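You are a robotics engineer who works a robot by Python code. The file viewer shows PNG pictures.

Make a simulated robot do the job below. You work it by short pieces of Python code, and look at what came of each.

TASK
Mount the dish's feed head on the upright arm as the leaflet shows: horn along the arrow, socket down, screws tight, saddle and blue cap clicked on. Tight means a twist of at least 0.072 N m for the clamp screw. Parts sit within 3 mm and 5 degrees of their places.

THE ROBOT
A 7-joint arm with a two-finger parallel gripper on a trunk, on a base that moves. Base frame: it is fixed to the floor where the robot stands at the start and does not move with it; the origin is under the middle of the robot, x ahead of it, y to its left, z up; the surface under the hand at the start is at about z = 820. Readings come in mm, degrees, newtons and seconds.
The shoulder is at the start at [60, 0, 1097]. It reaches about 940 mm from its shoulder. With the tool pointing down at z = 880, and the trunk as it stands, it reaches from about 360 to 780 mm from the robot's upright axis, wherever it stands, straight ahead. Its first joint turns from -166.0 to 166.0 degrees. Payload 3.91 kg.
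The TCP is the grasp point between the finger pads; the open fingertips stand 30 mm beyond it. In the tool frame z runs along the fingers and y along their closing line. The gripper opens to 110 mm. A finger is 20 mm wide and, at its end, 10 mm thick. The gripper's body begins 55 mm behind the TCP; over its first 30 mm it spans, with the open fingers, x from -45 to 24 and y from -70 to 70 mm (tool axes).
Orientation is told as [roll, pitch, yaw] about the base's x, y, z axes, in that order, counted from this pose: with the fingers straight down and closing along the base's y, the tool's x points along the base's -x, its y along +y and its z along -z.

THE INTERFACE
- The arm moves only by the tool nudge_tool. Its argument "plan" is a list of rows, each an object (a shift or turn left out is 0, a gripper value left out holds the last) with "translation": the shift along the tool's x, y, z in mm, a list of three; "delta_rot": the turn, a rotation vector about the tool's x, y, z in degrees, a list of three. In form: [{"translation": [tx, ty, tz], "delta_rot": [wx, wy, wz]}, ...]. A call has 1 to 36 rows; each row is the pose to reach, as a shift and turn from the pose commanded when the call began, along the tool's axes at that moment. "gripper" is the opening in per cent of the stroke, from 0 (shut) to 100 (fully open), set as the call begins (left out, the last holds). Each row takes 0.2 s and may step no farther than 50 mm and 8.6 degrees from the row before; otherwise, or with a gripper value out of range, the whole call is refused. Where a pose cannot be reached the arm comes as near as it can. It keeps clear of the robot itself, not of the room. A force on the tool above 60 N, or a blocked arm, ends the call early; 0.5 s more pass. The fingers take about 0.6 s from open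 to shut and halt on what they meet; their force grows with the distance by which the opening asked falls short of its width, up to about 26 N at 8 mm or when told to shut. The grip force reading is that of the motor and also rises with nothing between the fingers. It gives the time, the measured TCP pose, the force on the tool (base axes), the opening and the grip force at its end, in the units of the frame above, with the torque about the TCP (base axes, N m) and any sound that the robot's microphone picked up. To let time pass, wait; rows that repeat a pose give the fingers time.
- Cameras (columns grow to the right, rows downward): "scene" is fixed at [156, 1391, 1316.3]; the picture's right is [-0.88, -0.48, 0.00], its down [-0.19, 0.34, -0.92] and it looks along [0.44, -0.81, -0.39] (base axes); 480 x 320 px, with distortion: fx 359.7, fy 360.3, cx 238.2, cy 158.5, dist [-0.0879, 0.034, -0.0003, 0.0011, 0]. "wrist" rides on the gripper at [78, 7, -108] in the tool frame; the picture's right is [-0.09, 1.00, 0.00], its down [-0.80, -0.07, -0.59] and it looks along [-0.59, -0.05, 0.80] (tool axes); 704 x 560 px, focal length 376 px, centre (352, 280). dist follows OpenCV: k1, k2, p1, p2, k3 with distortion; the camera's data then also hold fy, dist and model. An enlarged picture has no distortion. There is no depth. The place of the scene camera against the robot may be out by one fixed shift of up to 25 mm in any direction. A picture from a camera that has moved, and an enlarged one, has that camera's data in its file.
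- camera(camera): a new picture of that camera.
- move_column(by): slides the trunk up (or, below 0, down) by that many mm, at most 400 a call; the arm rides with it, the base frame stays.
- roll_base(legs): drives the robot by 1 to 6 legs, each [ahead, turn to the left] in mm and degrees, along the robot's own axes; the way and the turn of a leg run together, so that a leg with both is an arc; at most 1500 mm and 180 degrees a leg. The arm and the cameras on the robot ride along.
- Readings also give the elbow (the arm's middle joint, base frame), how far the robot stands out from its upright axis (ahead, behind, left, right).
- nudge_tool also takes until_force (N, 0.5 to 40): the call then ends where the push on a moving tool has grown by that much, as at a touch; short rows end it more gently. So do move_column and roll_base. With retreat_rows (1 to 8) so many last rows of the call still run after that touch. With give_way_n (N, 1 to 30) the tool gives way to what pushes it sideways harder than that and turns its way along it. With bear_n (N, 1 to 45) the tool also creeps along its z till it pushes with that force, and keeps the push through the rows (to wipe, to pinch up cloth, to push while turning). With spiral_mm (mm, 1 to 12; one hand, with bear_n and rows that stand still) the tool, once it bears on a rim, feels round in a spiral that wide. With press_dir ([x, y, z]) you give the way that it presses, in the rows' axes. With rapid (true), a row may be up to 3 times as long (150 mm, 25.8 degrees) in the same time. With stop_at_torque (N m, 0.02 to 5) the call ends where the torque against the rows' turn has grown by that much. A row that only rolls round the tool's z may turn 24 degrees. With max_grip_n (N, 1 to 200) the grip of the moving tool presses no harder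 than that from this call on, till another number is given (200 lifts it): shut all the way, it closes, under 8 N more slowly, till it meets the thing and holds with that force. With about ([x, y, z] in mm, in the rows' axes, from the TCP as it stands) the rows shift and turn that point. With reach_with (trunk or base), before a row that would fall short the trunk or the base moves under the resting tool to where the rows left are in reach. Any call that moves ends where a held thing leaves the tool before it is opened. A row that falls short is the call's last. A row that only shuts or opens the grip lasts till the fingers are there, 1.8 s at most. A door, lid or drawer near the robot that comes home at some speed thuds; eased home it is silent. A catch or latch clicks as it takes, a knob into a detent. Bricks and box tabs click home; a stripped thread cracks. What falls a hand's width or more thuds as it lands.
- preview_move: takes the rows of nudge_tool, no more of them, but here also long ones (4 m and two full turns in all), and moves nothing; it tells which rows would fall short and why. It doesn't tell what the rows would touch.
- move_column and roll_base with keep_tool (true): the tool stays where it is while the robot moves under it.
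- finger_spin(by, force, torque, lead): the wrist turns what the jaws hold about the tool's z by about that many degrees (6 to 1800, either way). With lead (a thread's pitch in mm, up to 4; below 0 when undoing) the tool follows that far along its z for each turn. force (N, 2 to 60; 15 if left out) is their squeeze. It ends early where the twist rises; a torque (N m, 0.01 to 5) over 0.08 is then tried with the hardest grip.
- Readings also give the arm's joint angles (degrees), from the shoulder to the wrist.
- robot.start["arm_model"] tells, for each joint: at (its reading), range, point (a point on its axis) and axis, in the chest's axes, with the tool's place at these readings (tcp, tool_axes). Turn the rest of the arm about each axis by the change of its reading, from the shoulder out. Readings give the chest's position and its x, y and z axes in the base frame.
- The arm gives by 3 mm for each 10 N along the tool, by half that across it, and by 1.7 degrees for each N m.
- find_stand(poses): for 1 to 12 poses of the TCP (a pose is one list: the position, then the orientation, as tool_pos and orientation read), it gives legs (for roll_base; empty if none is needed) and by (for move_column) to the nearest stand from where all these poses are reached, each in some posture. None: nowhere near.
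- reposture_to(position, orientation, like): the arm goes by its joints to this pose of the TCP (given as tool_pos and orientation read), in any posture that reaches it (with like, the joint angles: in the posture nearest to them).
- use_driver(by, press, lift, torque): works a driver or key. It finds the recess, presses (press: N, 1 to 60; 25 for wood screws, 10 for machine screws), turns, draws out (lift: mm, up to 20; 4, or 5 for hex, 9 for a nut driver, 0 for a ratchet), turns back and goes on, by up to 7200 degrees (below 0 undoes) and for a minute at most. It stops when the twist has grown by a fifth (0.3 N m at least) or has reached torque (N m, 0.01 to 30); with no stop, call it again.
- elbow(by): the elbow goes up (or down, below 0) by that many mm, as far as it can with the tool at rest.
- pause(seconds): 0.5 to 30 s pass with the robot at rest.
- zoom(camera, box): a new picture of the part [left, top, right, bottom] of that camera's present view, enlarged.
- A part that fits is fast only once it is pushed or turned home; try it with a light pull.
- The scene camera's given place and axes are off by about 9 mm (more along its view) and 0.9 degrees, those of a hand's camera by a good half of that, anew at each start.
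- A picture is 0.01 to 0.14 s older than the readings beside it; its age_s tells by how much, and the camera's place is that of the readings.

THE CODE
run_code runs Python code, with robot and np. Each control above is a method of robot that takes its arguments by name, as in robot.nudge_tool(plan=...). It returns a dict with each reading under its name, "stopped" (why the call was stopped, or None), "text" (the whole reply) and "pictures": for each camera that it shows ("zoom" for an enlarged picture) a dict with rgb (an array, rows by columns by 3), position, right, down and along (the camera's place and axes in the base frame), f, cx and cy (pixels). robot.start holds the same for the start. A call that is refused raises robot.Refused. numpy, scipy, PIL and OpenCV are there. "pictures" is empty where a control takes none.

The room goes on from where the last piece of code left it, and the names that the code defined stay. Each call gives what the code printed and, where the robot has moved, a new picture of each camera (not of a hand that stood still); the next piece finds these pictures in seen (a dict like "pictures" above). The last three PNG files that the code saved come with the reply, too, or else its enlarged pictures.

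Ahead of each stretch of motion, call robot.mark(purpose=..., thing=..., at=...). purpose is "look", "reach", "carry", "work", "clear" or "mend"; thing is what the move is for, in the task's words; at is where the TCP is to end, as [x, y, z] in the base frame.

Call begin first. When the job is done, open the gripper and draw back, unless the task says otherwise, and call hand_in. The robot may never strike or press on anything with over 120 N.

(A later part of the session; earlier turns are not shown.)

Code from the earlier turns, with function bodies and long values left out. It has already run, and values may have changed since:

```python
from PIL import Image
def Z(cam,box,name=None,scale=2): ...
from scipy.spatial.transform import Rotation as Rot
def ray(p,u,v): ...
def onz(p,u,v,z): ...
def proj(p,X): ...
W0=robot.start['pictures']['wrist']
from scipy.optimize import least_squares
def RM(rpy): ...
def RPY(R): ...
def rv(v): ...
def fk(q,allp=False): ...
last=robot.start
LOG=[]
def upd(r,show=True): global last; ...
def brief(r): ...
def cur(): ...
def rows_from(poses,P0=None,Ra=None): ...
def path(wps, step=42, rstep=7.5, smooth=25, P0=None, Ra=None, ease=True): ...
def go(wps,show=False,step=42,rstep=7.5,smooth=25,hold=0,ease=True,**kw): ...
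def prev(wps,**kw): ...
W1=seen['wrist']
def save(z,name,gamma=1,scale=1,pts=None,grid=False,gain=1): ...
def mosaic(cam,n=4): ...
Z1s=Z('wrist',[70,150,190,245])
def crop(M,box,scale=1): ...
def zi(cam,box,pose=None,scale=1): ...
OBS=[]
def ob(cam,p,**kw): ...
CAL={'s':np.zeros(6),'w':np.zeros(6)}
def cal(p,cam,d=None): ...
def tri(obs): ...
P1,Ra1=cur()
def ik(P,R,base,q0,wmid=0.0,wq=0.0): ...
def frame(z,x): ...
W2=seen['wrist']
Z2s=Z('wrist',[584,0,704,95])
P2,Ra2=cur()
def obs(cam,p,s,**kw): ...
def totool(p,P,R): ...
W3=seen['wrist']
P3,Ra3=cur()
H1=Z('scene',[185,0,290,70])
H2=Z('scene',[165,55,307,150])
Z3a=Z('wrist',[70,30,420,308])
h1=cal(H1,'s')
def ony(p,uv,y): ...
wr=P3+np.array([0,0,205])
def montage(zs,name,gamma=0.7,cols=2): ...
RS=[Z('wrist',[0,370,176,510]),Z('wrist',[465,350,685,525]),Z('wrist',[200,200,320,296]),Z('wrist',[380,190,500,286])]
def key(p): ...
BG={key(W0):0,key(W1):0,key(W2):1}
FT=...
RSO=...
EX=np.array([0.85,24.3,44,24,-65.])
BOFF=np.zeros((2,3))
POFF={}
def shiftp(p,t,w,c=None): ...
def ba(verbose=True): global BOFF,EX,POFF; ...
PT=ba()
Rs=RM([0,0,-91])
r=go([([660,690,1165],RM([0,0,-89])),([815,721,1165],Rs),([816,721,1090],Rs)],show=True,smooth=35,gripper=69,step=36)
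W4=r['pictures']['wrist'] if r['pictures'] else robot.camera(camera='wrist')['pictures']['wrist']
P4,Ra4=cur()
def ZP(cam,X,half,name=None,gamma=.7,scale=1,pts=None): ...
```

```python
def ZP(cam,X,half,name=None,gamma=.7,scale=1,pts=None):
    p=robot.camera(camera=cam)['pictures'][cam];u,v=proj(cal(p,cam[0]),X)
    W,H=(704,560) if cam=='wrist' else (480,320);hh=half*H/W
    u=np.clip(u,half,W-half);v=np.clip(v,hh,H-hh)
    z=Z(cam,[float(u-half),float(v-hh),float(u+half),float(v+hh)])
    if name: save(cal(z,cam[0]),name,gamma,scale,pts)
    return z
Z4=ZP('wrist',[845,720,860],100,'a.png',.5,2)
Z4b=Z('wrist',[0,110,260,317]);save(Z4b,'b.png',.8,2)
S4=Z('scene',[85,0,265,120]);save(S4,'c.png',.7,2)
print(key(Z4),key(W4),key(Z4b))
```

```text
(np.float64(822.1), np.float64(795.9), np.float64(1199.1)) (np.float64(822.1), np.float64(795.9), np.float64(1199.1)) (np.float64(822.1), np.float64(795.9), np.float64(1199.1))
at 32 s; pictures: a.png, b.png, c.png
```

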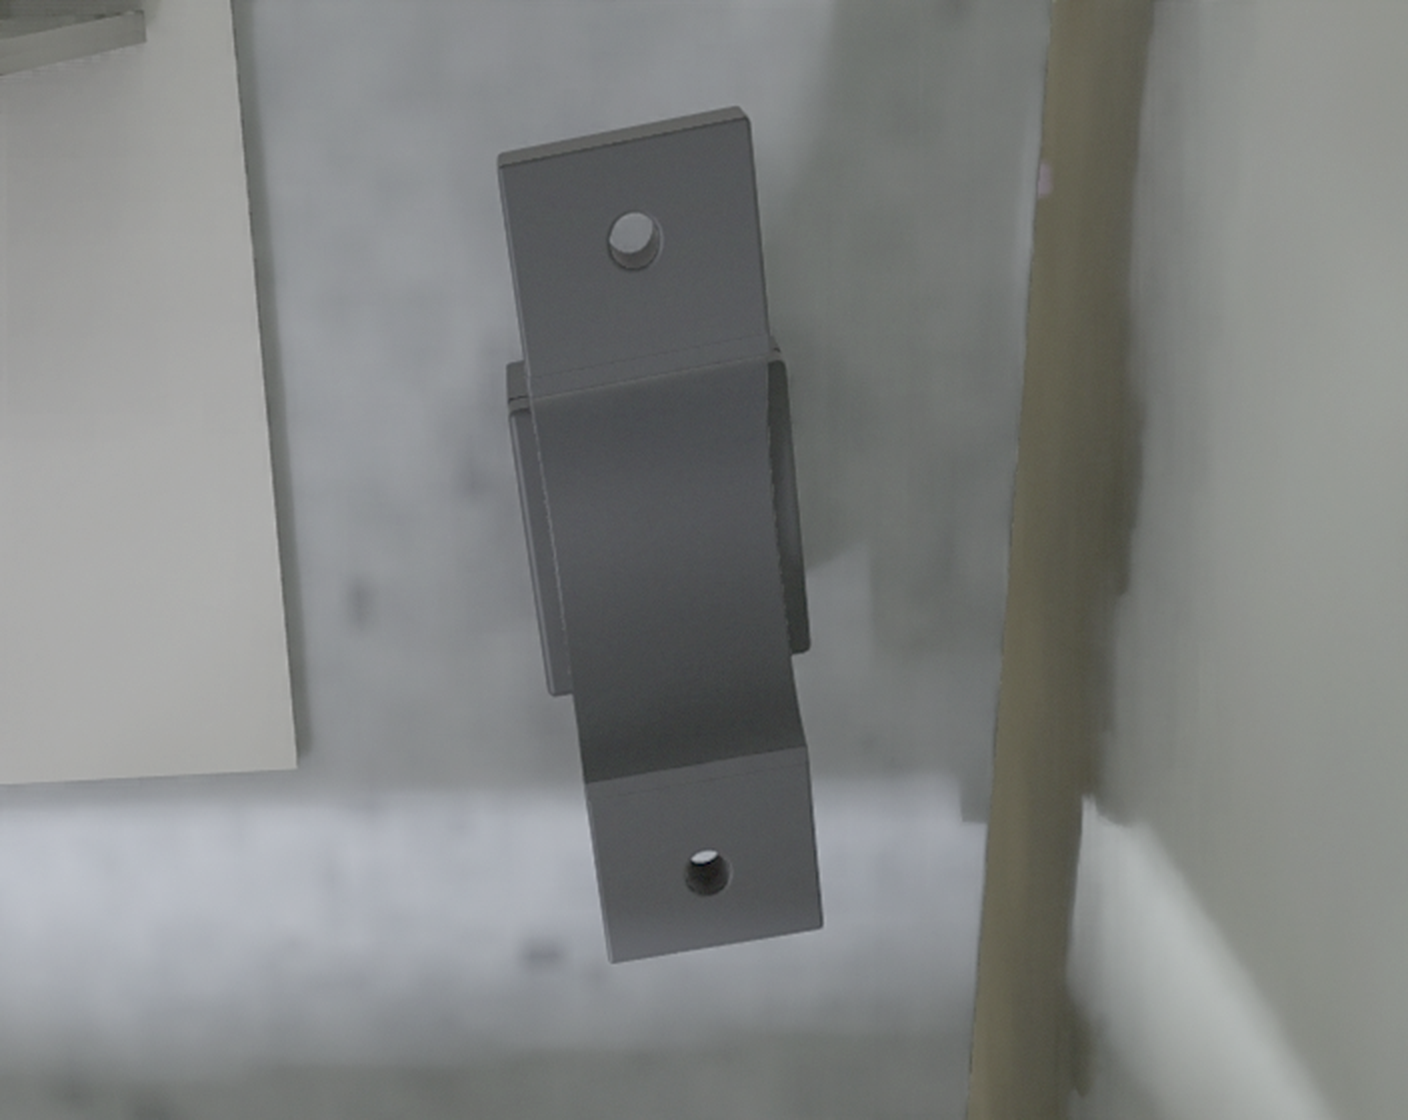

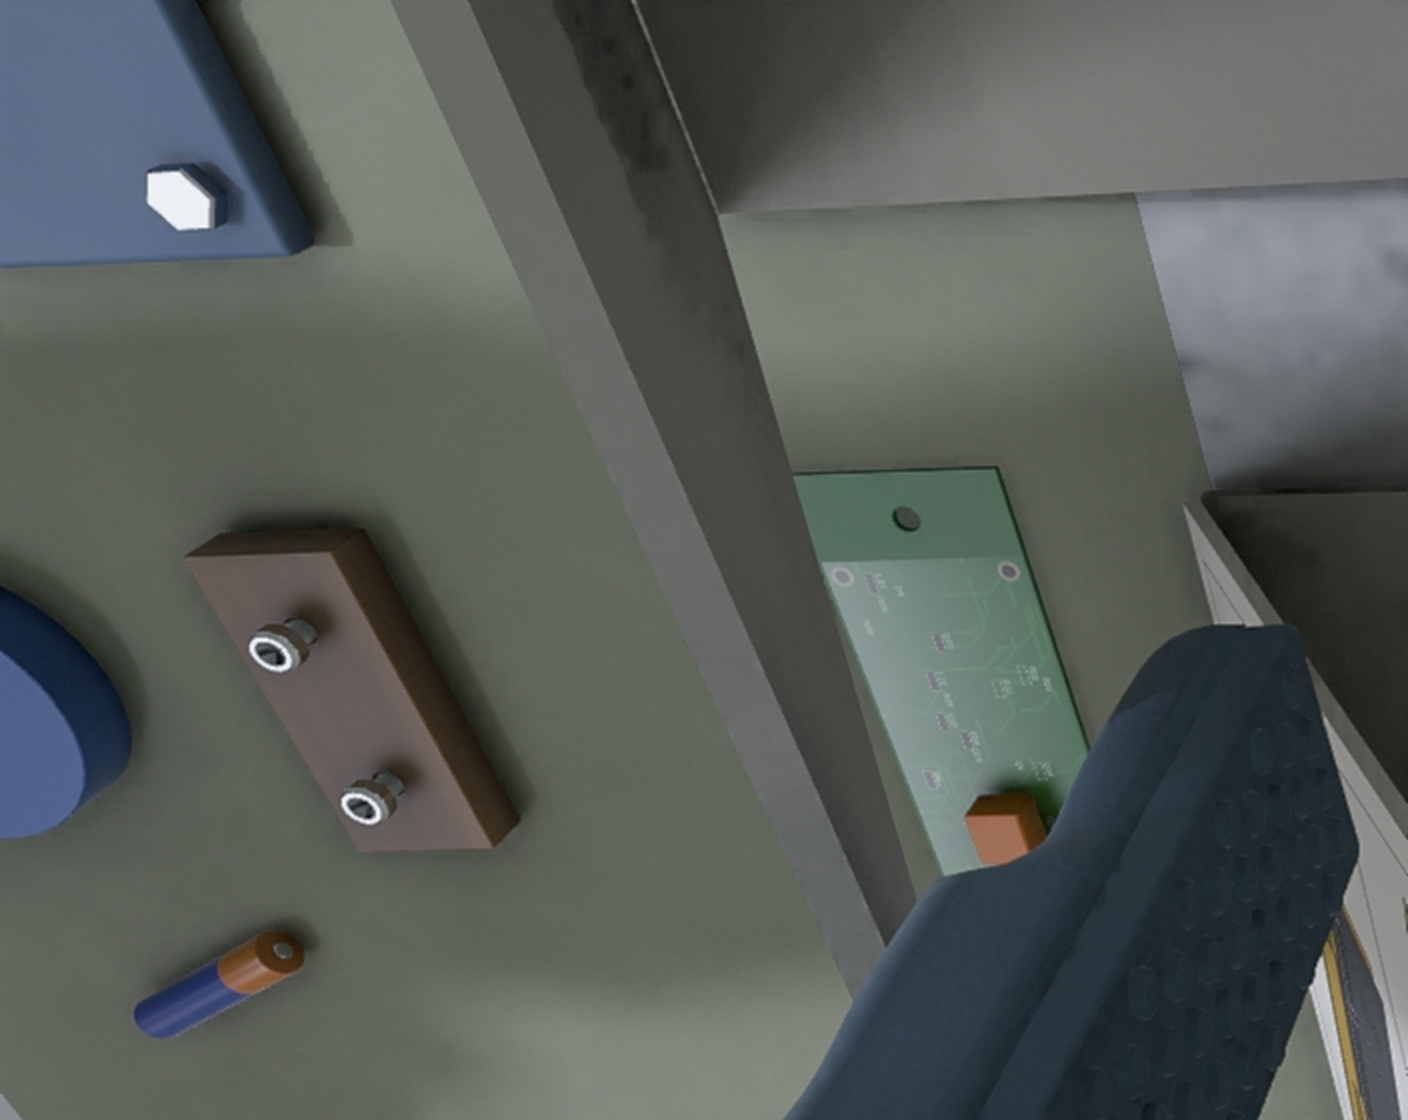

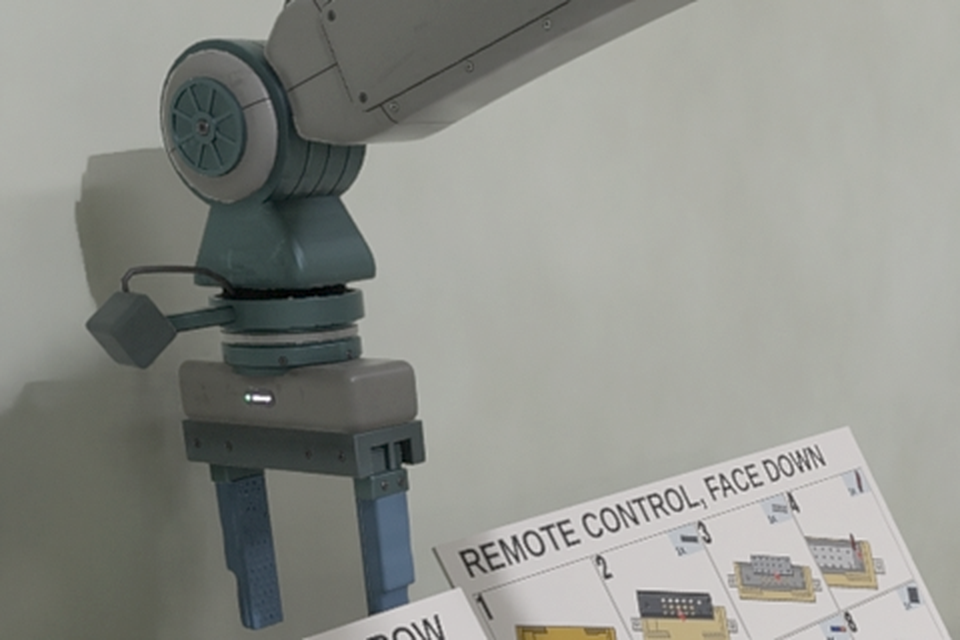

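```python
obs('w',Z4,2,sRbi=(806,745),sRfi=(586,783),sLfi=(528,401),sLbi=(768,356),sRh=(708,872),sLh=(635,240),sRfo=(611,963),sRbo=(824,927),sLfo=(499,166),sLbo=(750,118),foot=(297,768))
obs('w',Z2s,1,sRh=(349,292),sRfo=(303,266),sRbo=(297,358))
obs('w',Z1s,1.5,sLh=(611,587),sLfo=(683,587),sLbo=(611,621),foot=(560,190))
obs('w',Z4b,2,bFR=(181,199),sc1=(271,654),sc2=(362,807),pcb1=(997,468),pcbh=(906,518),pcbr=(1008,571),pcbl=(842,577),blk1=(186,556),blk2=(331,553),blk3=(360,852))
obs('w',Z3a,2,pcbh=(1223,509),pcbr=(1298,567),pcbl=(1140,561),blk1=(542,492),blk2=(690,497),blk3=(603,795))
obs('s',S4,2,dishTR=(462,588))
RSO+=[(S4,'s',1,0,(197/2,443/2),P4,Ra4),(S4,'s',1,1,(229/2,446/2),P4,Ra4),(S4,'s',-1,1,(308/2,453/2),P4,Ra4),(S4,'s',-1,0,(341/2,456/2),P4,Ra4)]
# the pads are a little narrower than the nominal corner points
def padfit():
    out=[]
    for p,c,t,uv,Pk,Rk,w,g in FT:
        if c=='w':
            o,d=ray(totool(cal(p,'w'),Pk,Rk),*uv);out.append((t,(o+d*(30-o[2])/d[2]).round(2),w/2))
    return out
for o in padfit():print(o)
PT=ba()
c=cal(Z4,'w');print('edge',onz(c,1050/2,5,820),onz(c,970/2,555,820),'wall',onz(c,1083/2,797/2,820))
```

```text
((10, -1, 30), array([ 10.34, -55.94,  30.  ]), 55.1)
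((-10, -1, 30), array([ -9.14, -55.87,  30.  ]), 55.1)
((10, 1, 30), array([10.44, 55.56, 30.  ]), 55.1)
((-10, 1, 30), array([-9.41, 55.6 , 30.  ]), 55.1)
((10, -1, 30), array([  8.95, -28.99,  30.  ]), 27.7)
((-10, -1, 30), array([-10.54, -28.91,  30.  ]), 27.7)
((10, 1, 30), array([ 9.13, 29.09, 30.  ]), 27.7)
{'s': array([-5.85,  0.84, 20.72,  0.87, -0.39,  1.18]), 'w': array([ 3.97, -4.34, 11.91, -0.32,  0.19, -0.66])} [  0.94  22.8   46.68  25.6  -65.98] [[ 0.55 -4.58 -0.  ]
 [ 1.05 -2.77 -0.06]] 48.50666966252902
[[-0.1  -0.05  0.33  0.04 -0.11 -0.01]
 [ 0.03  0.04 -0.04 -0.01  0.    0.01]
 [-0.1  -0.11  0.1  -0.03  0.02 -0.01]
 [-0.05  0.17 -0.52  0.08  0.   -0.01]
 [-0.06 -0.03  0.04 -0.01  0.02  0.05]]
bNL [433.49 833.04 829.37] [0.2, 0.2]
bNR [427.25 717.48 829.49] [0.3, 0.6, 0.4]
post [472.85 771.7  948.36] [0.4, 0.4]
sc1 [485.84 629.6  837.31] [0.4, 0.4, 0.1, 0.4]
sc2 [483.7  593.63 837.14] [0.6, 0.4, 0.4, 0.2]
cap [399.02 618.68 830.79] [0.4, 0.3]
arrow [438.71 815.24 827.19] [0.1, 0.1]
pcb1 [632.11 646.59 818.85] [0.5, 0.7, 0.5, 0.2]
pcb2 [590.55 648.88 819.35] [1.7, 1.1, 0.2]
pcb3 [582.25 502.93 818.8 ] [0.2, 0.2, 0.2]
pcb4 [623.95 500.71 818.75] [0.8, 0.4, 0.5]
dishBR [598.97 699.2  822.76] [1.4, 1.2, 0.2]
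bFR [513.42 712.67 828.99] [0.5, 0.5, 0.3]
remTL [ 818.    627.42 1084.15] [0.3, 0.4, 0.2]
dishTL [ 767.8  1113.05 1085.11] [0.9, 0.7]
key1 [478.52 902.33 824.21] [1.1, 1.0]
key2 [519.48 907.68 823.43] [0.6, 0.6]
key3 [ 505.17 1011.53  824.56] [0.3, 0.2]
remTR [ 792.46  206.9  1081.7 ] [0.3, 0.1]
ch1 [504.21  55.47 822.17] [0.3, 0.6, 0.6]
ch2 [550.59 103.52 822.27] [0.4, 0.8, 0.3]
horn [663.96 116.6  938.11] [0.2, 0.4, 0.3]
sock [601.42 128.7  832.58] [0.7, 0.7, 1.0]
remBR [641.5  217.93 821.65] [0.3, 0.4, 0.5]
tip [418.03 890.98 823.99] [0.7, 0.7]
sRbi [855.03 701.74 872.11] [0.4, 0.4, 0.1]
sRfi [829.54 699.83 871.95] [0.2, 0.2, 0.0]
sLfi [826.11 740.43 872.43] [0.5, 0.5, 0.0]
sLbi [851.77 742.26 872.23] [0.1, 0.3, 0.1]
sB [826.25 704.37 818.6 ] [0.3, 0.3]
tab5 [736.79 615.51 942.09] [0.1, 0.1]
gc [760.18 623.43 980.68] [0.4, 0.5]
sRh [843.21 688.24 872.16] [0.0, 0.0]
sLh [838.41 754.26 871.85] [0.1, 0.2]
sRfo [831.18 678.22 872.  ] [0.4, 0.7]
sRbo [856.71 680.36 872.  ] [0.3, 0.5]
sLfo [824.89 762.21 871.12] [0.1, 0.3]
sLbo [850.62 763.95 871.8 ] [0.0, 0.0]
foot [791.46 690.5  820.13] [0.4, 0.7]
pcbh [610.65 638.08 819.27] [0.3, 0.3]
pcbr [626.91 625.41 819.9 ] [0.0, 0.0]
pcbl [593.01 627.17 819.51] [0.1, 0.1]
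blk1 [471.1  646.73 826.65] [0.3, 0.2]
blk2 [501.88 645.74 828.86] [0.2, 0.1]
blk3 [467.7  577.23 827.75] [0.3, 0.3]
[0.94 2.57 2.18 2.31 1.84 0.39 0.33 0.05 0.37 0.39 0.3  4.   2.02 3.52 1.67 1.   2.   0.99 0.53 0.33 0.99 1.6  1.45 1.57 1.18 0.81 1.2  1.14 1.09]
edge [889.74 766.66 820.  ] [882.68 632.92 820.  ] wall [897.2  676.37 820.  ]
at 32 s; pictures: none, as the robot has not moved
```

```python
def refresh(show=False):
    r=robot.camera(camera='wrist')
    if 'tool_pos' in r: 
        global last
        last={**last,**{k:v for k,v in r.items() if k!='pictures'}}
    if show: print(r['text'])
    return r['pictures']['wrist']
p=refresh(True)
NT=totool(W0,np.array(robot.start['tool_pos']),RM(robot.start['orientation']))
print({k:NT[k].round(4).tolist() for k in('position','right','down','along')})
NT4=totool(p,*cur());print({k:NT4[k].round(4).tolist() for k in('position','right','down','along')})
Rs=RM([0,0,-87.5])
r=go([([828,721,1040],Rs),([830,721,915],Rs)],step=28)
S5=Z('scene',[100,70,205,140]);save(S5,'a.png',.7,2)
```

```text
taken
{'position': [77.9901, 5.7361, -107.7], 'right': [-0.0892, 0.9959, -0.0001], 'down': [-0.8004, -0.0718, -0.5951], 'along': [-0.5927, -0.053, 0.8037]}
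{'position': [76.1364, 6.4004, -109.6825], 'right': [-0.0872, 0.9961, 0.0001], 'down': [-0.801, -0.0701, -0.5945], 'along': [-0.5922, -0.0518, 0.8041]}
t 34.3 pos [831.0, 717.0, 917.0] ori [0.0, -0.1, -87.6] F [-0.9, -0.4, 0.5] T [-0.02, 0.01, 0.0] w 75.6 g 0.0 stop None {"joints allow a turn about the tool's z of": [100.0, -290.0]}
  q [-6.2, 64.5, 0.5, 60.5, -0.7, 55.0, 92.5] elbow [524.4, 692.6, 1289.0]
at 34 s; pictures: scene, wrist, a.png
```

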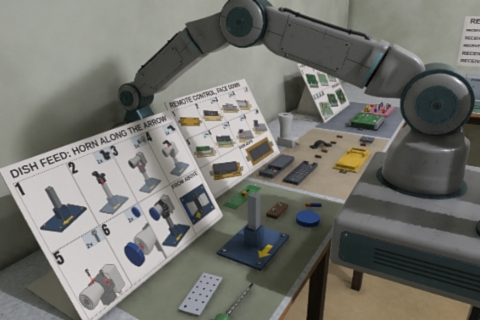

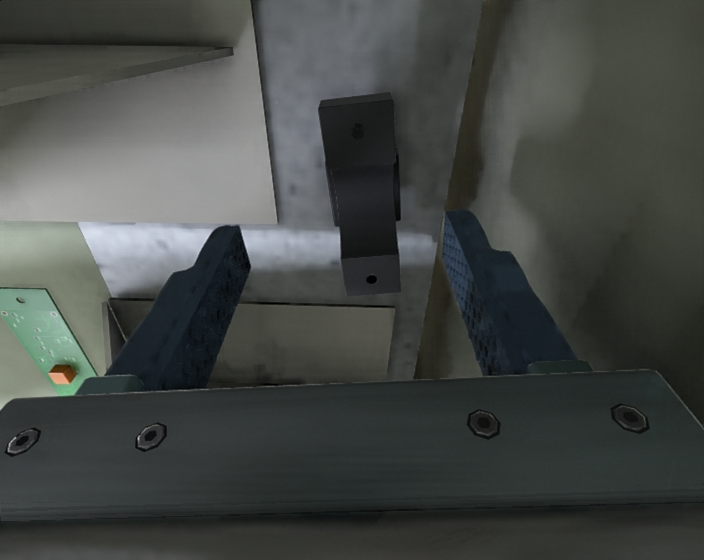

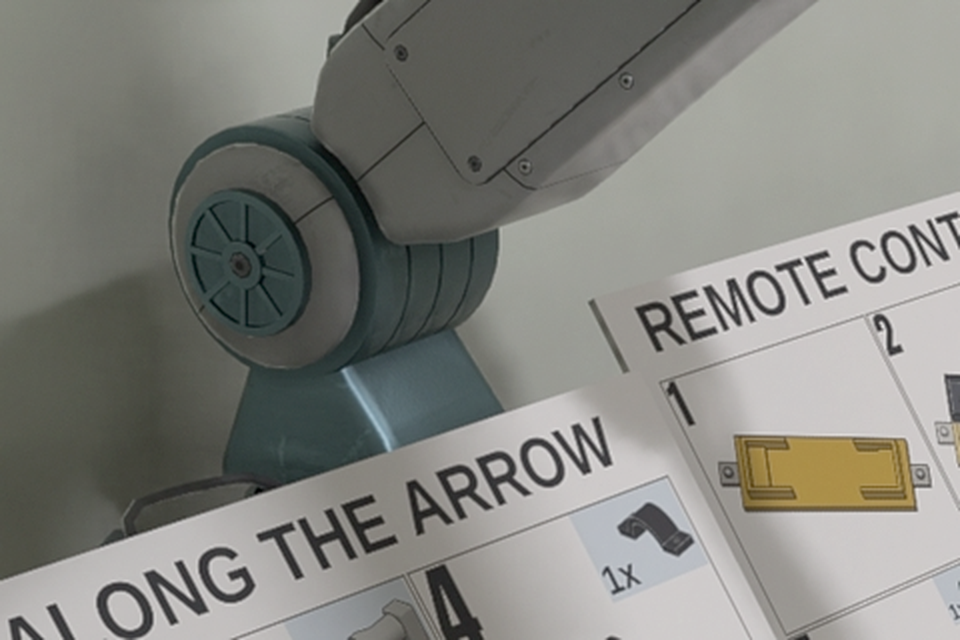

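```python
RN=np.array([[-0.0873,0.9962,0],[-0.8006,-0.0702,-0.595],[-0.5927,-0.0519,0.8037]]).T
u_,_,v_=np.linalg.svd(RN);RN=u_@v_;TN=np.array([78,6.8,-108.])
def tp(p):
    Rc=np.array([p['right'],p['down'],p['along']]).T;u_,_,v_=np.linalg.svd(Rc);R=u_@v_@RN.T
    return np.array(p['position'])-R@TN,R
def fkw(r):
    p,R=fk(r['joint angles']);A=np.array(r['chest axes']).T;return np.array(r['chest position'])+A@p,A@R
W5=seen['wrist']
for p in (W0,W1,W2,W3,W4,W5):
    P,R=tp(p);l=min(LOG+[robot.start],key=lambda r:np.linalg.norm(np.array(r['tool_pos'])-P));a,b=fkw(l);print(P,RPY(R),l['tool_pos'],l['orientation'],a,RPY(b))
Pa,Rb=tp(W4);print('commanded',Pa+Rb@Ra4.T@(np.array([830,721,915])-P4),RPY(Rb@Ra4.T@Rs))
Z5=ZP('wrist',[841,720,870],140,'a.png',.5,2,[PT[k] for k in('sRh','sLh','sRfo','sRbo','sLfo','sLbo','foot')])
print(tp(Z5)[0])
```

```text
[ 408.71   51.19 1208.01] [ 0.   -0.01 -0.01] [408.7, 52.4, 1208.3] [0.0, 0.0, 0.1] [ 408.34   52.56 1209.06] [-0.   -0.09  0.06]
[ 230.28  436.51 1289.22] [  0.29 -28.04  69.8 ] [229.5, 437.7, 1290.0] [0.2, -27.9, 69.8] [ 230.45  436.98 1290.06] [  0.17 -28.01  69.83]
[ 487.13  424.47 1289.49] [  0.12 -27.64 -22.26] [486.6, 423.2, 1289.9] [0.2, -27.8, -22.2] [ 488.09  422.2  1290.14] [  0.04 -27.74 -22.25]
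[ 589.6   671.29 1041.41] [ -0.08  -0.29 -86.83] [590.2, 670.3, 1039.2] [0.0, -0.4, -86.8] [ 590.02  671.79 1042.07] [  0.    -0.25 -86.79]
[ 813.37  718.9  1090.52] [ -0.1    0.44 -91.29] [813.8, 720.7, 1088.9] [-0.1, 0.4, -91.3] [ 813.71  718.06 1091.03] [ -0.14   0.43 -91.29]
[830.72 715.89 916.84] [ -0.03  -0.1  -87.61] [831.0, 717.0, 917.0] [0.0, -0.1, -87.6] [830.84 716.11 917.25] [  0.    -0.12 -87.66]
commanded [829.58 719.32 916.62] [  0.     0.04 -87.49]
[830.72 715.89 916.84]
at 34 s; pictures: a.png
```

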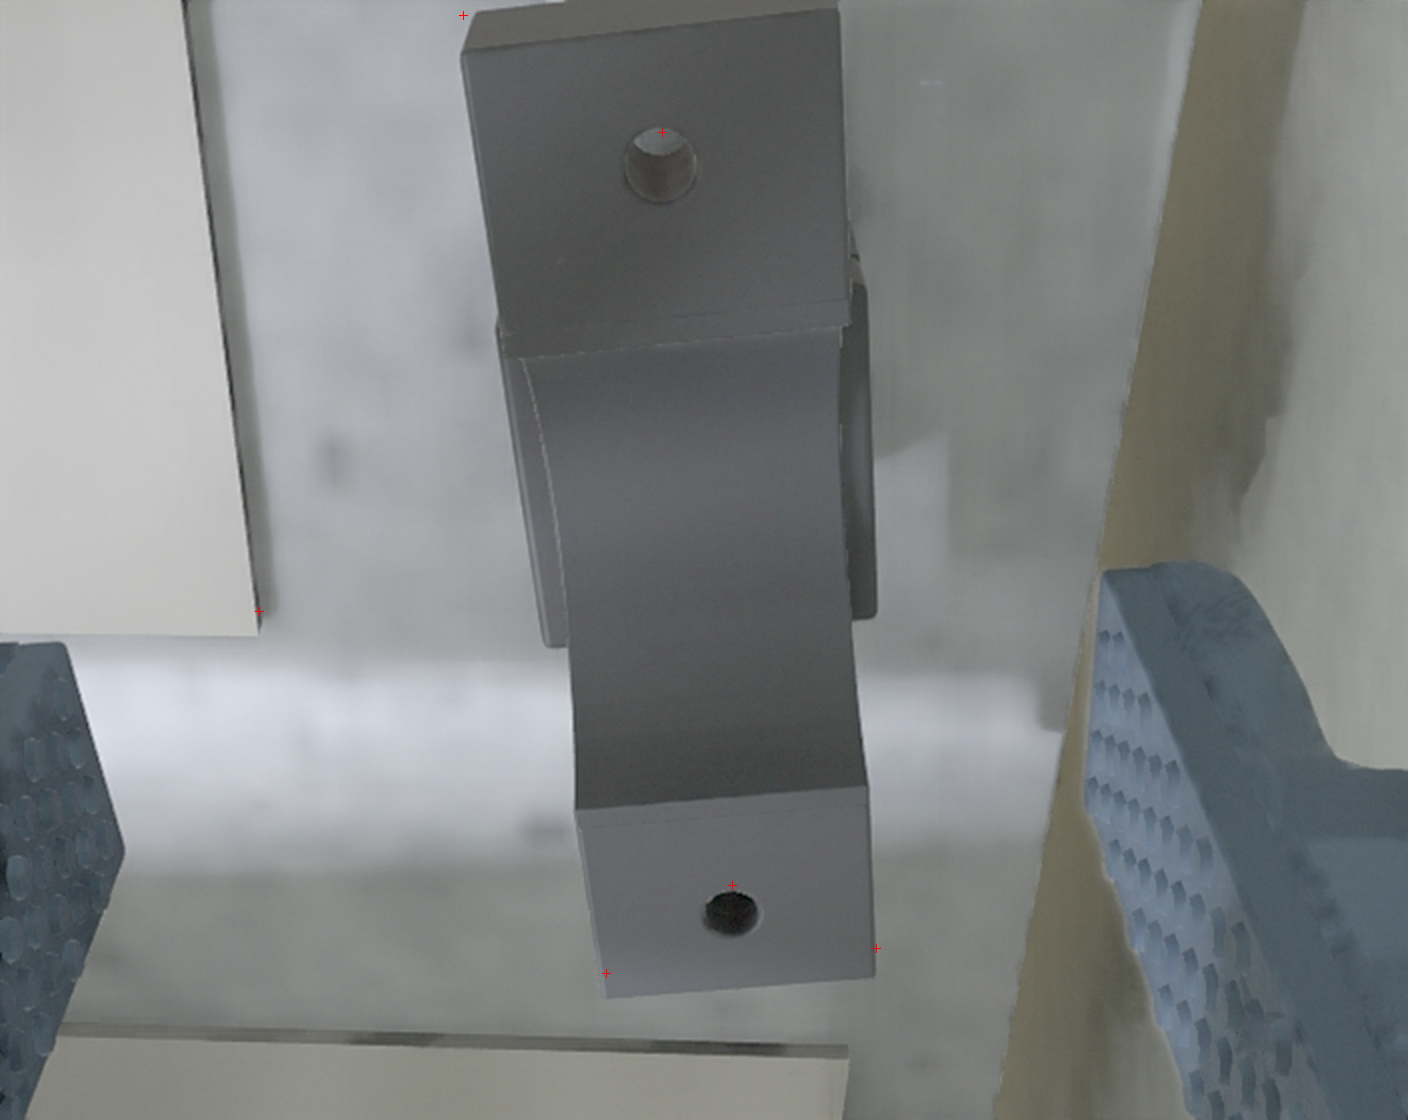

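```python
def fixp(Pk):
    for Pq,W in ((P1,W1),(P2,W2),(P3,W3),(P4,W4)):
        if np.allclose(Pk,Pq): return tp(W)
FT=[f[:4]+fixp(f[4])+f[6:] for f in FT];RSO=[f[:5]+fixp(f[5]) for f in RSO]
obs('w',Z5,2,sRbi=(866,786),sRfi=(576,810),sRh=(732,914),sLh=(660,165),sRfo=(607,998),sRbo=(876,976),sLfo=(461,51),sLbo=(841,8),foot=(258,635))
FT+=[(Z5,'w',(10,-1,30),(66/2,642/2),*tp(Z5),75.6,None),(Z5,'w',(-10,-1,30),(126/2,853/2),*tp(Z5),75.6,None),(Z5,'w',(10,1,30),(1102/2,570/2),*tp(Z5),75.6,None)]
PT=ba()
for o in padfit():print(o)
def H(P,R):
    T=np.eye(4);T[:3,:3]=R;T[:3,3]=P;return T
inv=np.linalg.inv
D3=inv(H([533.9,421.7,1355.3],RM([0.2,-27.8,-22.2])))@H([590,670,1040],RM([0,0,-87]))
D4=inv(H(P3,Ra3))@H([816,721,1090],RM([0,0,-91]));D5=inv(H(P4,Ra4))@H([830,721,915],Rs)
for T in (H(*tp(W3))@D4@D5,H(*tp(W4))@D5,H(*tp(W5))): print(T[:3,3],RPY(T[:3,:3]))
```

```text
{'s': array([-8.25,  0.3 , 25.26,  0.9 , -0.25,  1.2 ]), 'w': array([ 3.45, -5.07, 11.64, -0.39,  0.06, -0.64])} [  0.74  23.51  45.96  25.2  -64.08] [[ 1.36 -0.34 -0.01]
 [ 0.58 -1.51 -0.  ]] 37.00709774270827
[[-0.02 -0.06  0.18 -0.01 -0.06 -0.01]
 [-0.1   0.08 -0.03  0.02  0.04  0.03]
 [ 0.1  -0.02  0.08  0.01 -0.05  0.01]
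 [ 0.33  0.1  -0.2   0.03 -0.07  0.01]
 [-0.06 -0.53  0.09 -0.08  0.01  0.03]
 [-0.14  0.64 -0.4   0.05  0.01 -0.01]]
bNL [434.54 833.   831.54] [0.1, 0.1]
bNR [428.08 718.01 831.71] [0.1, 0.4, 0.3]
post [473.57 772.06 949.78] [0.5, 0.4]
sc1 [486.1  630.56 839.55] [0.6, 0.4, 0.0, 0.5]
sc2 [483.89 594.79 839.42] [0.6, 0.3, 0.4, 0.2]
cap [399.81 619.95 832.98] [0.6, 0.5]
arrow [439.7  815.29 829.38] [0.0, 0.0]
pcb1 [631.6  647.15 821.  ] [0.5, 0.7, 0.2, 0.3]
pcb2 [590.22 649.54 821.64] [1.7, 1.1, 0.2]
pcb3 [581.81 503.72 820.45] [0.6, 0.3, 0.4]
pcb4 [623.34 501.45 820.38] [0.5, 0.2, 0.3]
dishBR [598.66 699.56 825.03] [1.4, 1.3, 0.2]
bFR [513.69 713.12 831.17] [0.5, 0.5, 0.3]
remTL [ 816.53  627.86 1084.91] [0.3, 0.2, 0.3]
dishTL [ 767.34 1110.64 1085.55] [0.4, 0.3]
key1 [479.44 901.78 826.41] [1.1, 1.0]
key2 [520.15 907.   825.64] [0.6, 0.6]
key3 [ 506.13 1010.24  826.77] [0.3, 0.3]
remTR [ 791.13  208.26 1082.36] [0.6, 0.3]
ch1 [503.5   58.4  824.23] [0.2, 0.5, 0.5]
ch2 [549.72 106.14 824.32] [0.3, 0.9, 0.3]
horn [662.46 119.11 939.76] [0.1, 0.1, 0.1]
sock [600.36 131.14 834.58] [0.8, 0.6, 1.0]
remBR [640.42 219.89 823.62] [0.3, 0.4, 0.5]
tip [419.3  890.63 826.2 ] [0.6, 0.6]
sRbi [853.7  701.74 873.92] [0.3, 0.4, 0.2, 0.2]
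sRfi [828.4  699.89 873.69] [0.3, 0.2, 0.2, 0.1]
sLfi [825.07 740.33 874.1 ] [0.4, 0.5, 0.0]
sLbi [850.59 742.11 873.95] [0.1, 0.2, 0.2]
sB [824.74 704.16 820.96] [0.3, 0.3]
tab5 [735.02 615.72 944.14] [0.1, 0.2]
gc [758.5  623.68 982.32] [0.4, 0.5]
sRh [841.99 688.31 873.99] [0.3, 0.2, 0.2]
sLh [837.28 754.08 873.61] [0.1, 0.4, 0.2]
sRfo [830.11 678.36 873.56] [0.7, 0.6, 0.2]
sRbo [855.41 680.48 873.81] [0.1, 0.5, 0.1]
sLfo [823.87 761.94 872.98] [0.3, 0.3, 0.2]
sLbo [849.62 763.74 873.42] [0.5, 0.1, 0.3]
foot [790.42 690.57 822.34] [0.3, 0.8, 0.2]
pcbh [610.19 638.65 821.24] [0.2, 0.2]
pcbr [626.35 626.   821.84] [0.1, 0.0]
pcbl [592.62 627.84 821.57] [0.2, 0.2]
blk1 [471.59 647.67 829.17] [0.3, 0.3]
blk2 [502.11 646.59 831.2 ] [0.1, 0.1]
blk3 [468.15 578.64 830.48] [0.2, 0.2]
[0.8  0.97 0.16 0.67 2.34 0.52 0.67 0.54 0.3  0.19 0.47 0.85 2.03 0.49 0.54 0.59 2.9  1.44 1.04 0.56 0.45 0.59 0.46 0.44 0.95 0.85 0.97 0.59 0.5
 1.04 1.34 1.14]
((10, -1, 30), array([  9.81, -55.79,  30.  ]), 55.1)
((-10, -1, 30), array([ -9.7 , -55.72,  30.  ]), 55.1)
((10, 1, 30), array([10.01, 55.88, 30.  ]), 55.1)
((-10, 1, 30), array([-9.82, 55.89, 30.  ]), 55.1)
((10, -1, 30), array([  9.75, -28.45,  30.  ]), 27.7)
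((-10, -1, 30), array([ -9.4 , -28.39,  30.  ]), 27.7)
((10, 1, 30), array([ 9.92, 28.55, 30.  ]), 27.7)
((10, -1, 30), array([  9.65, -38.4 ,  30.  ]), 37.8)
((-10, -1, 30), array([ -9.7, -38.5,  30. ]), 37.8)
((10, 1, 30), array([ 9.83, 38.57, 30.  ]), 37.8)
[831.71 721.26 918.05] [ -0.01  -0.3  -87.23]
[829.58 719.32 916.62] [  0.     0.04 -87.49]
[830.72 715.89 916.84] [ -0.03  -0.1  -87.61]
at 34 s; pictures: none, as the robot has not moved
```

```python
def pic(): return robot.camera(camera='wrist')['pictures']['wrist']
def cur(): return tp(pic())
def brief(r):
    P,R=cur()
    print('t',r['t'],'pos',P,'ori',RPY(R),'F',r['force'],'T',r['ft_torque'],'w',r['width'],'g',r['grip_force'],'stop',r['stopped'],{k:v for k,v in r.items() if k not in robot.start and not k.startswith('joints allow')})
Rs=RM([0,0,-86.2])
r=go([([832,720.6,895],Rs),([832,720.6,868],Rs)],step=12,smooth=5,until_force=5)
S5=Z('scene',[100,70,205,140]);save(S5,'a.png',.7,2)
```

```text
t 36.7 pos [832.62 722.54 865.93] ori [ -0.11  -0.09 -86.03] F [0.7, 0.6, 1.1] T [0.0, 0.01, 0.0] w 75.6 g 0.0 stop None {}
  q [-6.8, 70.0, 0.5, 57.7, -0.8, 52.3, 91.4] elbow [535.3, 693.3, 1255.2]
at 37 s; pictures: scene, wrist, a.png
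```

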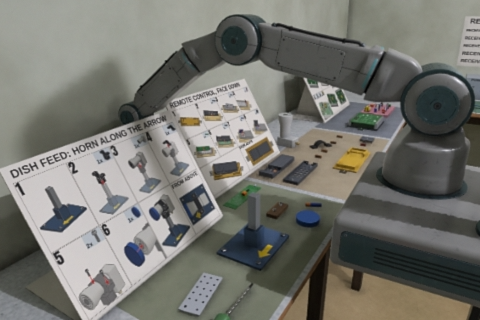

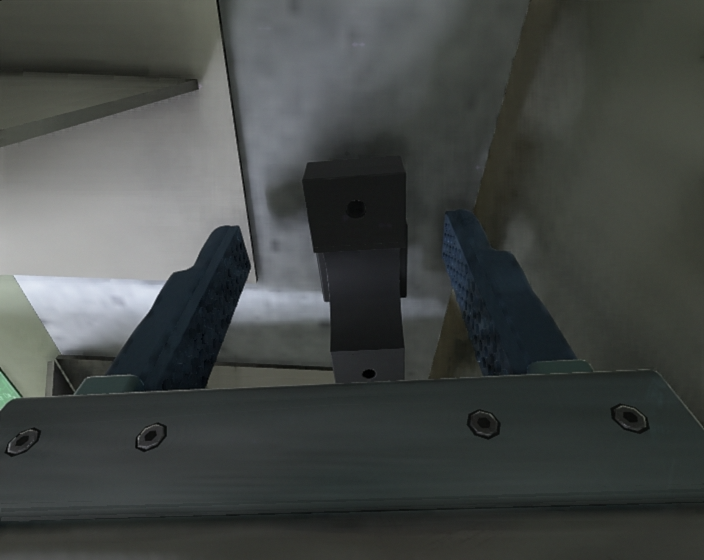

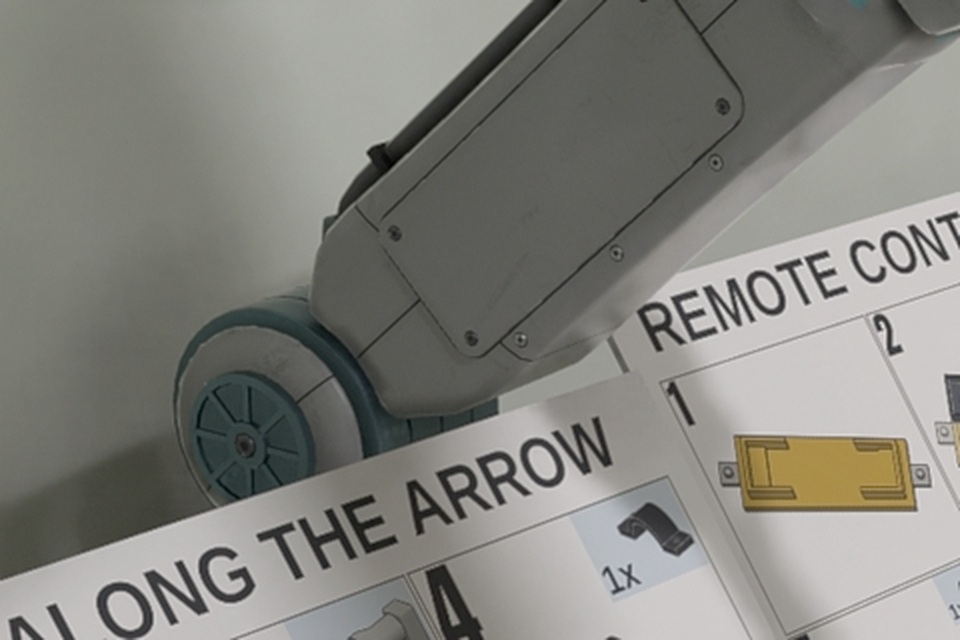

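```python
Z6=ZP('wrist',[841,720,870],160,'b.png',.5,2)
CMD=H([832.4,723.3,866.3],RM([0,-0.05,-86.05]))
def grip(g,n=1,**kw):
    r=upd(robot.nudge_tool(plan=[dict(translation=[0,0,0])]*n,gripper=g,**kw),False);brief(r);return r
r=grip(0,max_grip_n=30)
Z7=Z('wrist',[190,130,510,385]);save(Z7,'a.png',.5,2)
```

```text
t 37.4 pos [832.78 723.32 867.44] ori [ -0.02  -0.1  -85.97] F [0.3, 0.2, 0.4] T [0.0, -0.01, 0.02] w 31.4 g 26.6 stop None {'mean force': [-0.27, 0.15, 0.6]}
at 37 s; pictures: scene, wrist, b.png, a.png
```

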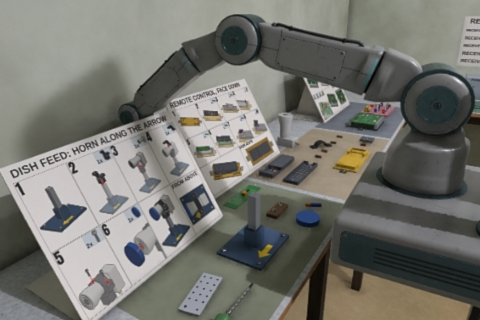

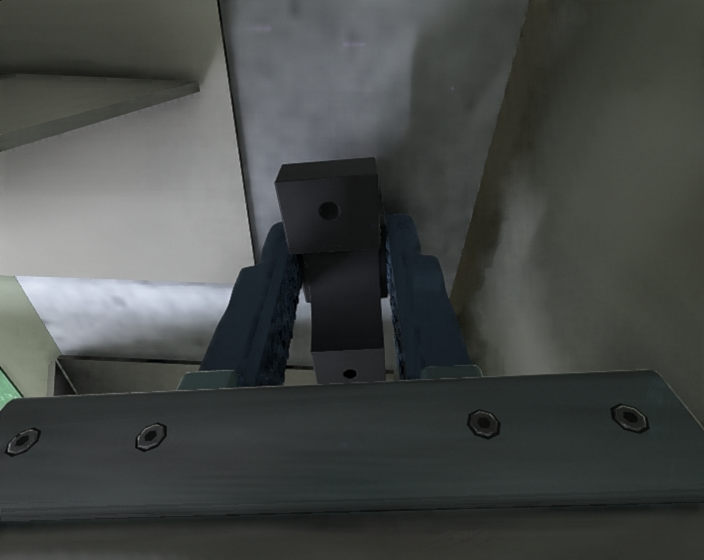

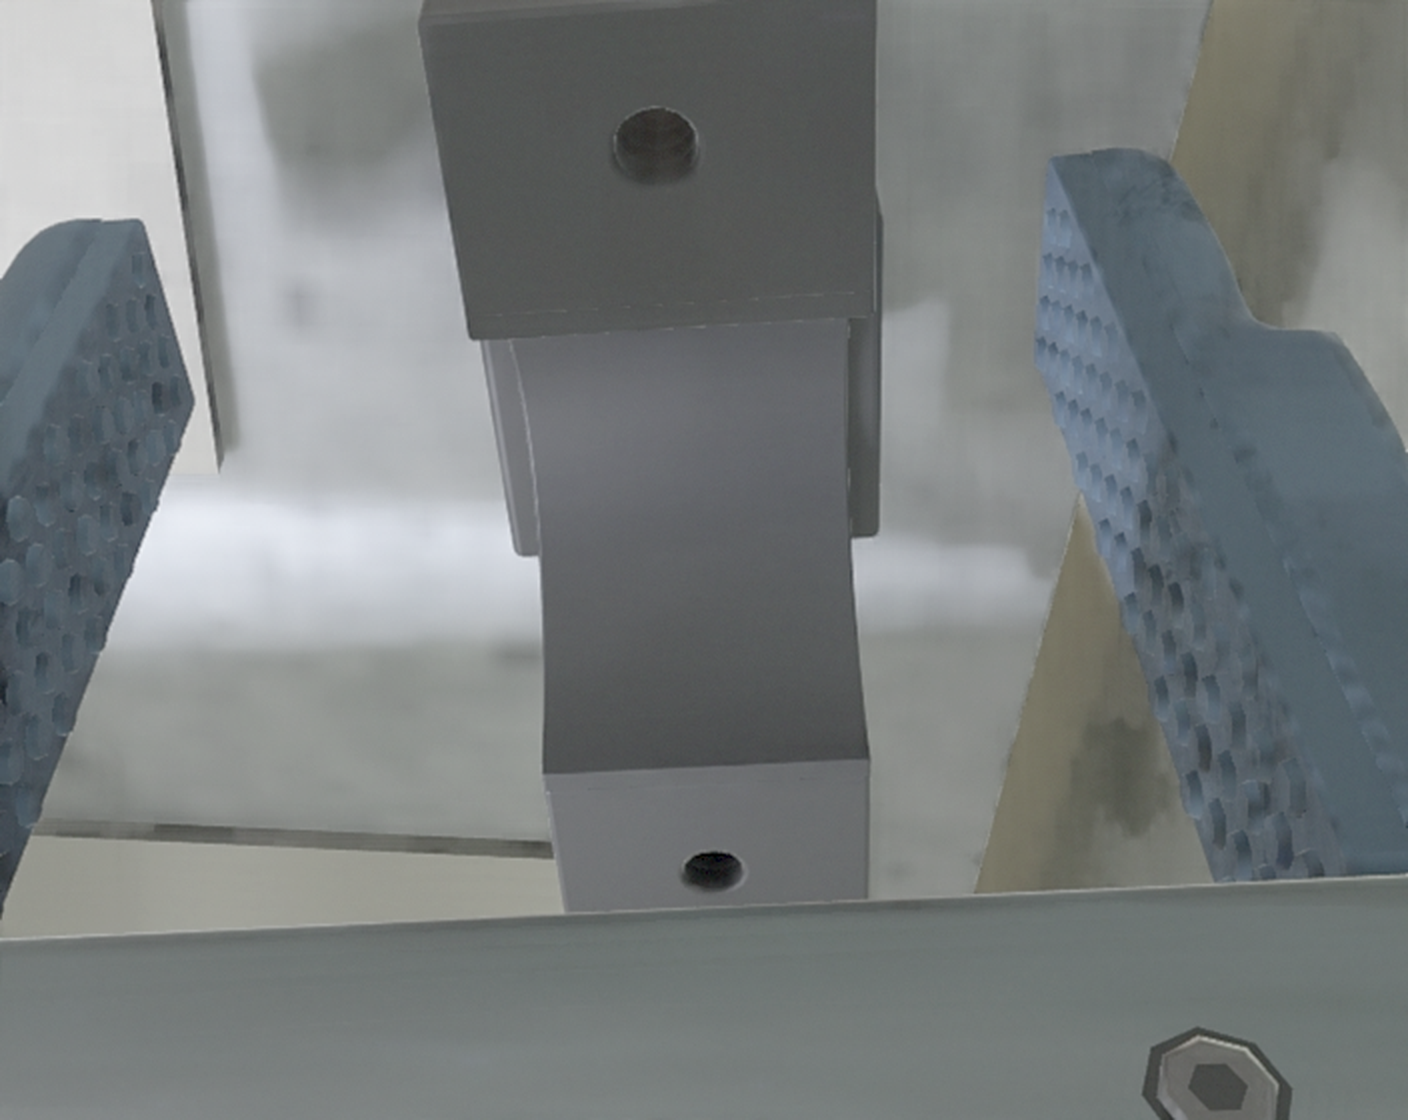

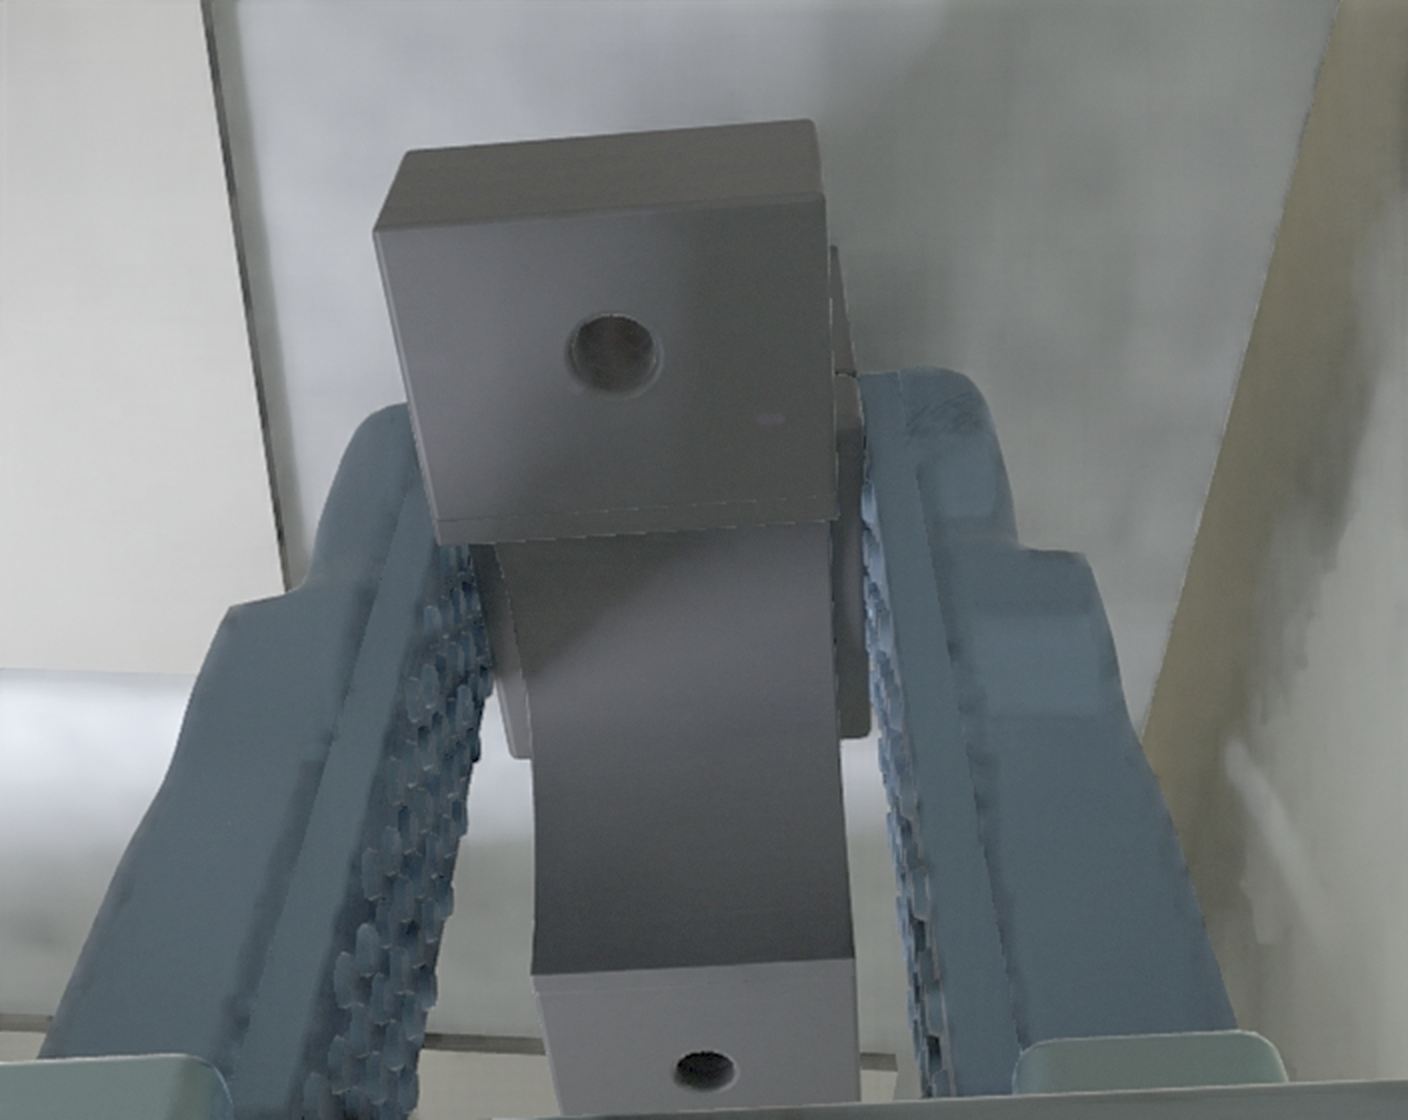

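```python
def tcam(p): return totool(cal(p,'w'),*tp(p))
c=tcam(Z7)
for z in(-7.5,-6.3,-5):
    a,b=onz(c,307,177.5,z),onz(c,353,535.5,z);print(z,a,b,(a+b)/2,np.linalg.norm(a-b),onz(c,187,116,z),onz(c,412,97,z))
CMD=H(*cur())
def go(wps,show=False,step=42,rstep=7.5,smooth=25,hold=0,ease=True,k=0.3,**kw):
    global CMD
    P0,Ra=CMD[:3,3].copy(),CMD[:3,:3].copy()
    ps=path(wps,step,rstep,smooth,P0,Ra,ease=ease)
    return run(ps+[ps[-1]]*hold,show,k,**kw)
def run(ps,show=False,k=0.3,**kw):
    global CMD
    rows=rows_from(ps,CMD[:3,3].copy(),CMD[:3,:3].copy());assert len(rows)<=36,len(rows)
    r=upd(robot.nudge_tool(plan=rows,**kw),show)
    brief(r);print('  q',r['joint angles'],'elbow',r['elbow'],'chest z',r['chest position'][2])
    P,R=cur();Pc,Rc=ps[-1]
    if r['stopped'] or 'bear_n' in kw or 'give_way_n' in kw: k=1
    CMD=H(Pc+k*(P-Pc),Rc@Rot.from_rotvec(k*Rot.from_matrix(Rc.T@R).as_rotvec()).as_matrix())
    return r
robot.mark(purpose='carry',thing='saddle',at=[472,772,975])
YAW=-3.25;Rp=RM([0,0,YAW])
r=go([([826,723,950],RM([0,0,-88])),([818,724,1185],RM([0,0,-88])),([680,745,1185],RM([0,0,-60])),([560,765,1100],RM([0,0,-15])),([505,772,1030],Rp)],step=38,smooth=35)
Z8=ZP('wrist',PT['post'],70,'a.png',.8,2,[PT['post']])
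S8=Z('scene',[205,140,310,210]);save(S8,'b.png',.6,2)
```

```text
-7.5 [31.56  0.28 -7.5 ] [-33.2    0.48  -7.5 ] [-0.82  0.38 -7.5 ] 64.76442170616679 [ 40.09 -12.25  -7.5 ] [40.38 12.92 -7.5 ]
-6.3 [30.97  0.15 -6.3 ] [-34.67   0.35  -6.3 ] [-1.85  0.25 -6.3 ] 65.64628762048542 [ 39.61 -12.55  -6.3 ] [39.91 12.96 -6.3 ]
-5 [30.34  0.01 -5.  ] [-36.27   0.21  -5.  ] [-2.96  0.11 -5.  ] 66.6016423609973 [ 39.1  -12.88  -5.  ] [39.4 13.  -5. ]
t 42.1 pos [ 504.7   772.06 1026.94] ori [-0.05 -0.1  -3.57] F [-0.2, 0.2, -0.5] T [-0.01, 0.03, 0.0] w 31.4 g 26.2 stop None {}
  q [-5.2, 17.3, 16.3, 132.9, -9.5, 30.8, 30.3] elbow [308.3, 683.5, 1515.0] chest z 1162.6
at 42 s; pictures: scene, wrist, a.png, b.png
```

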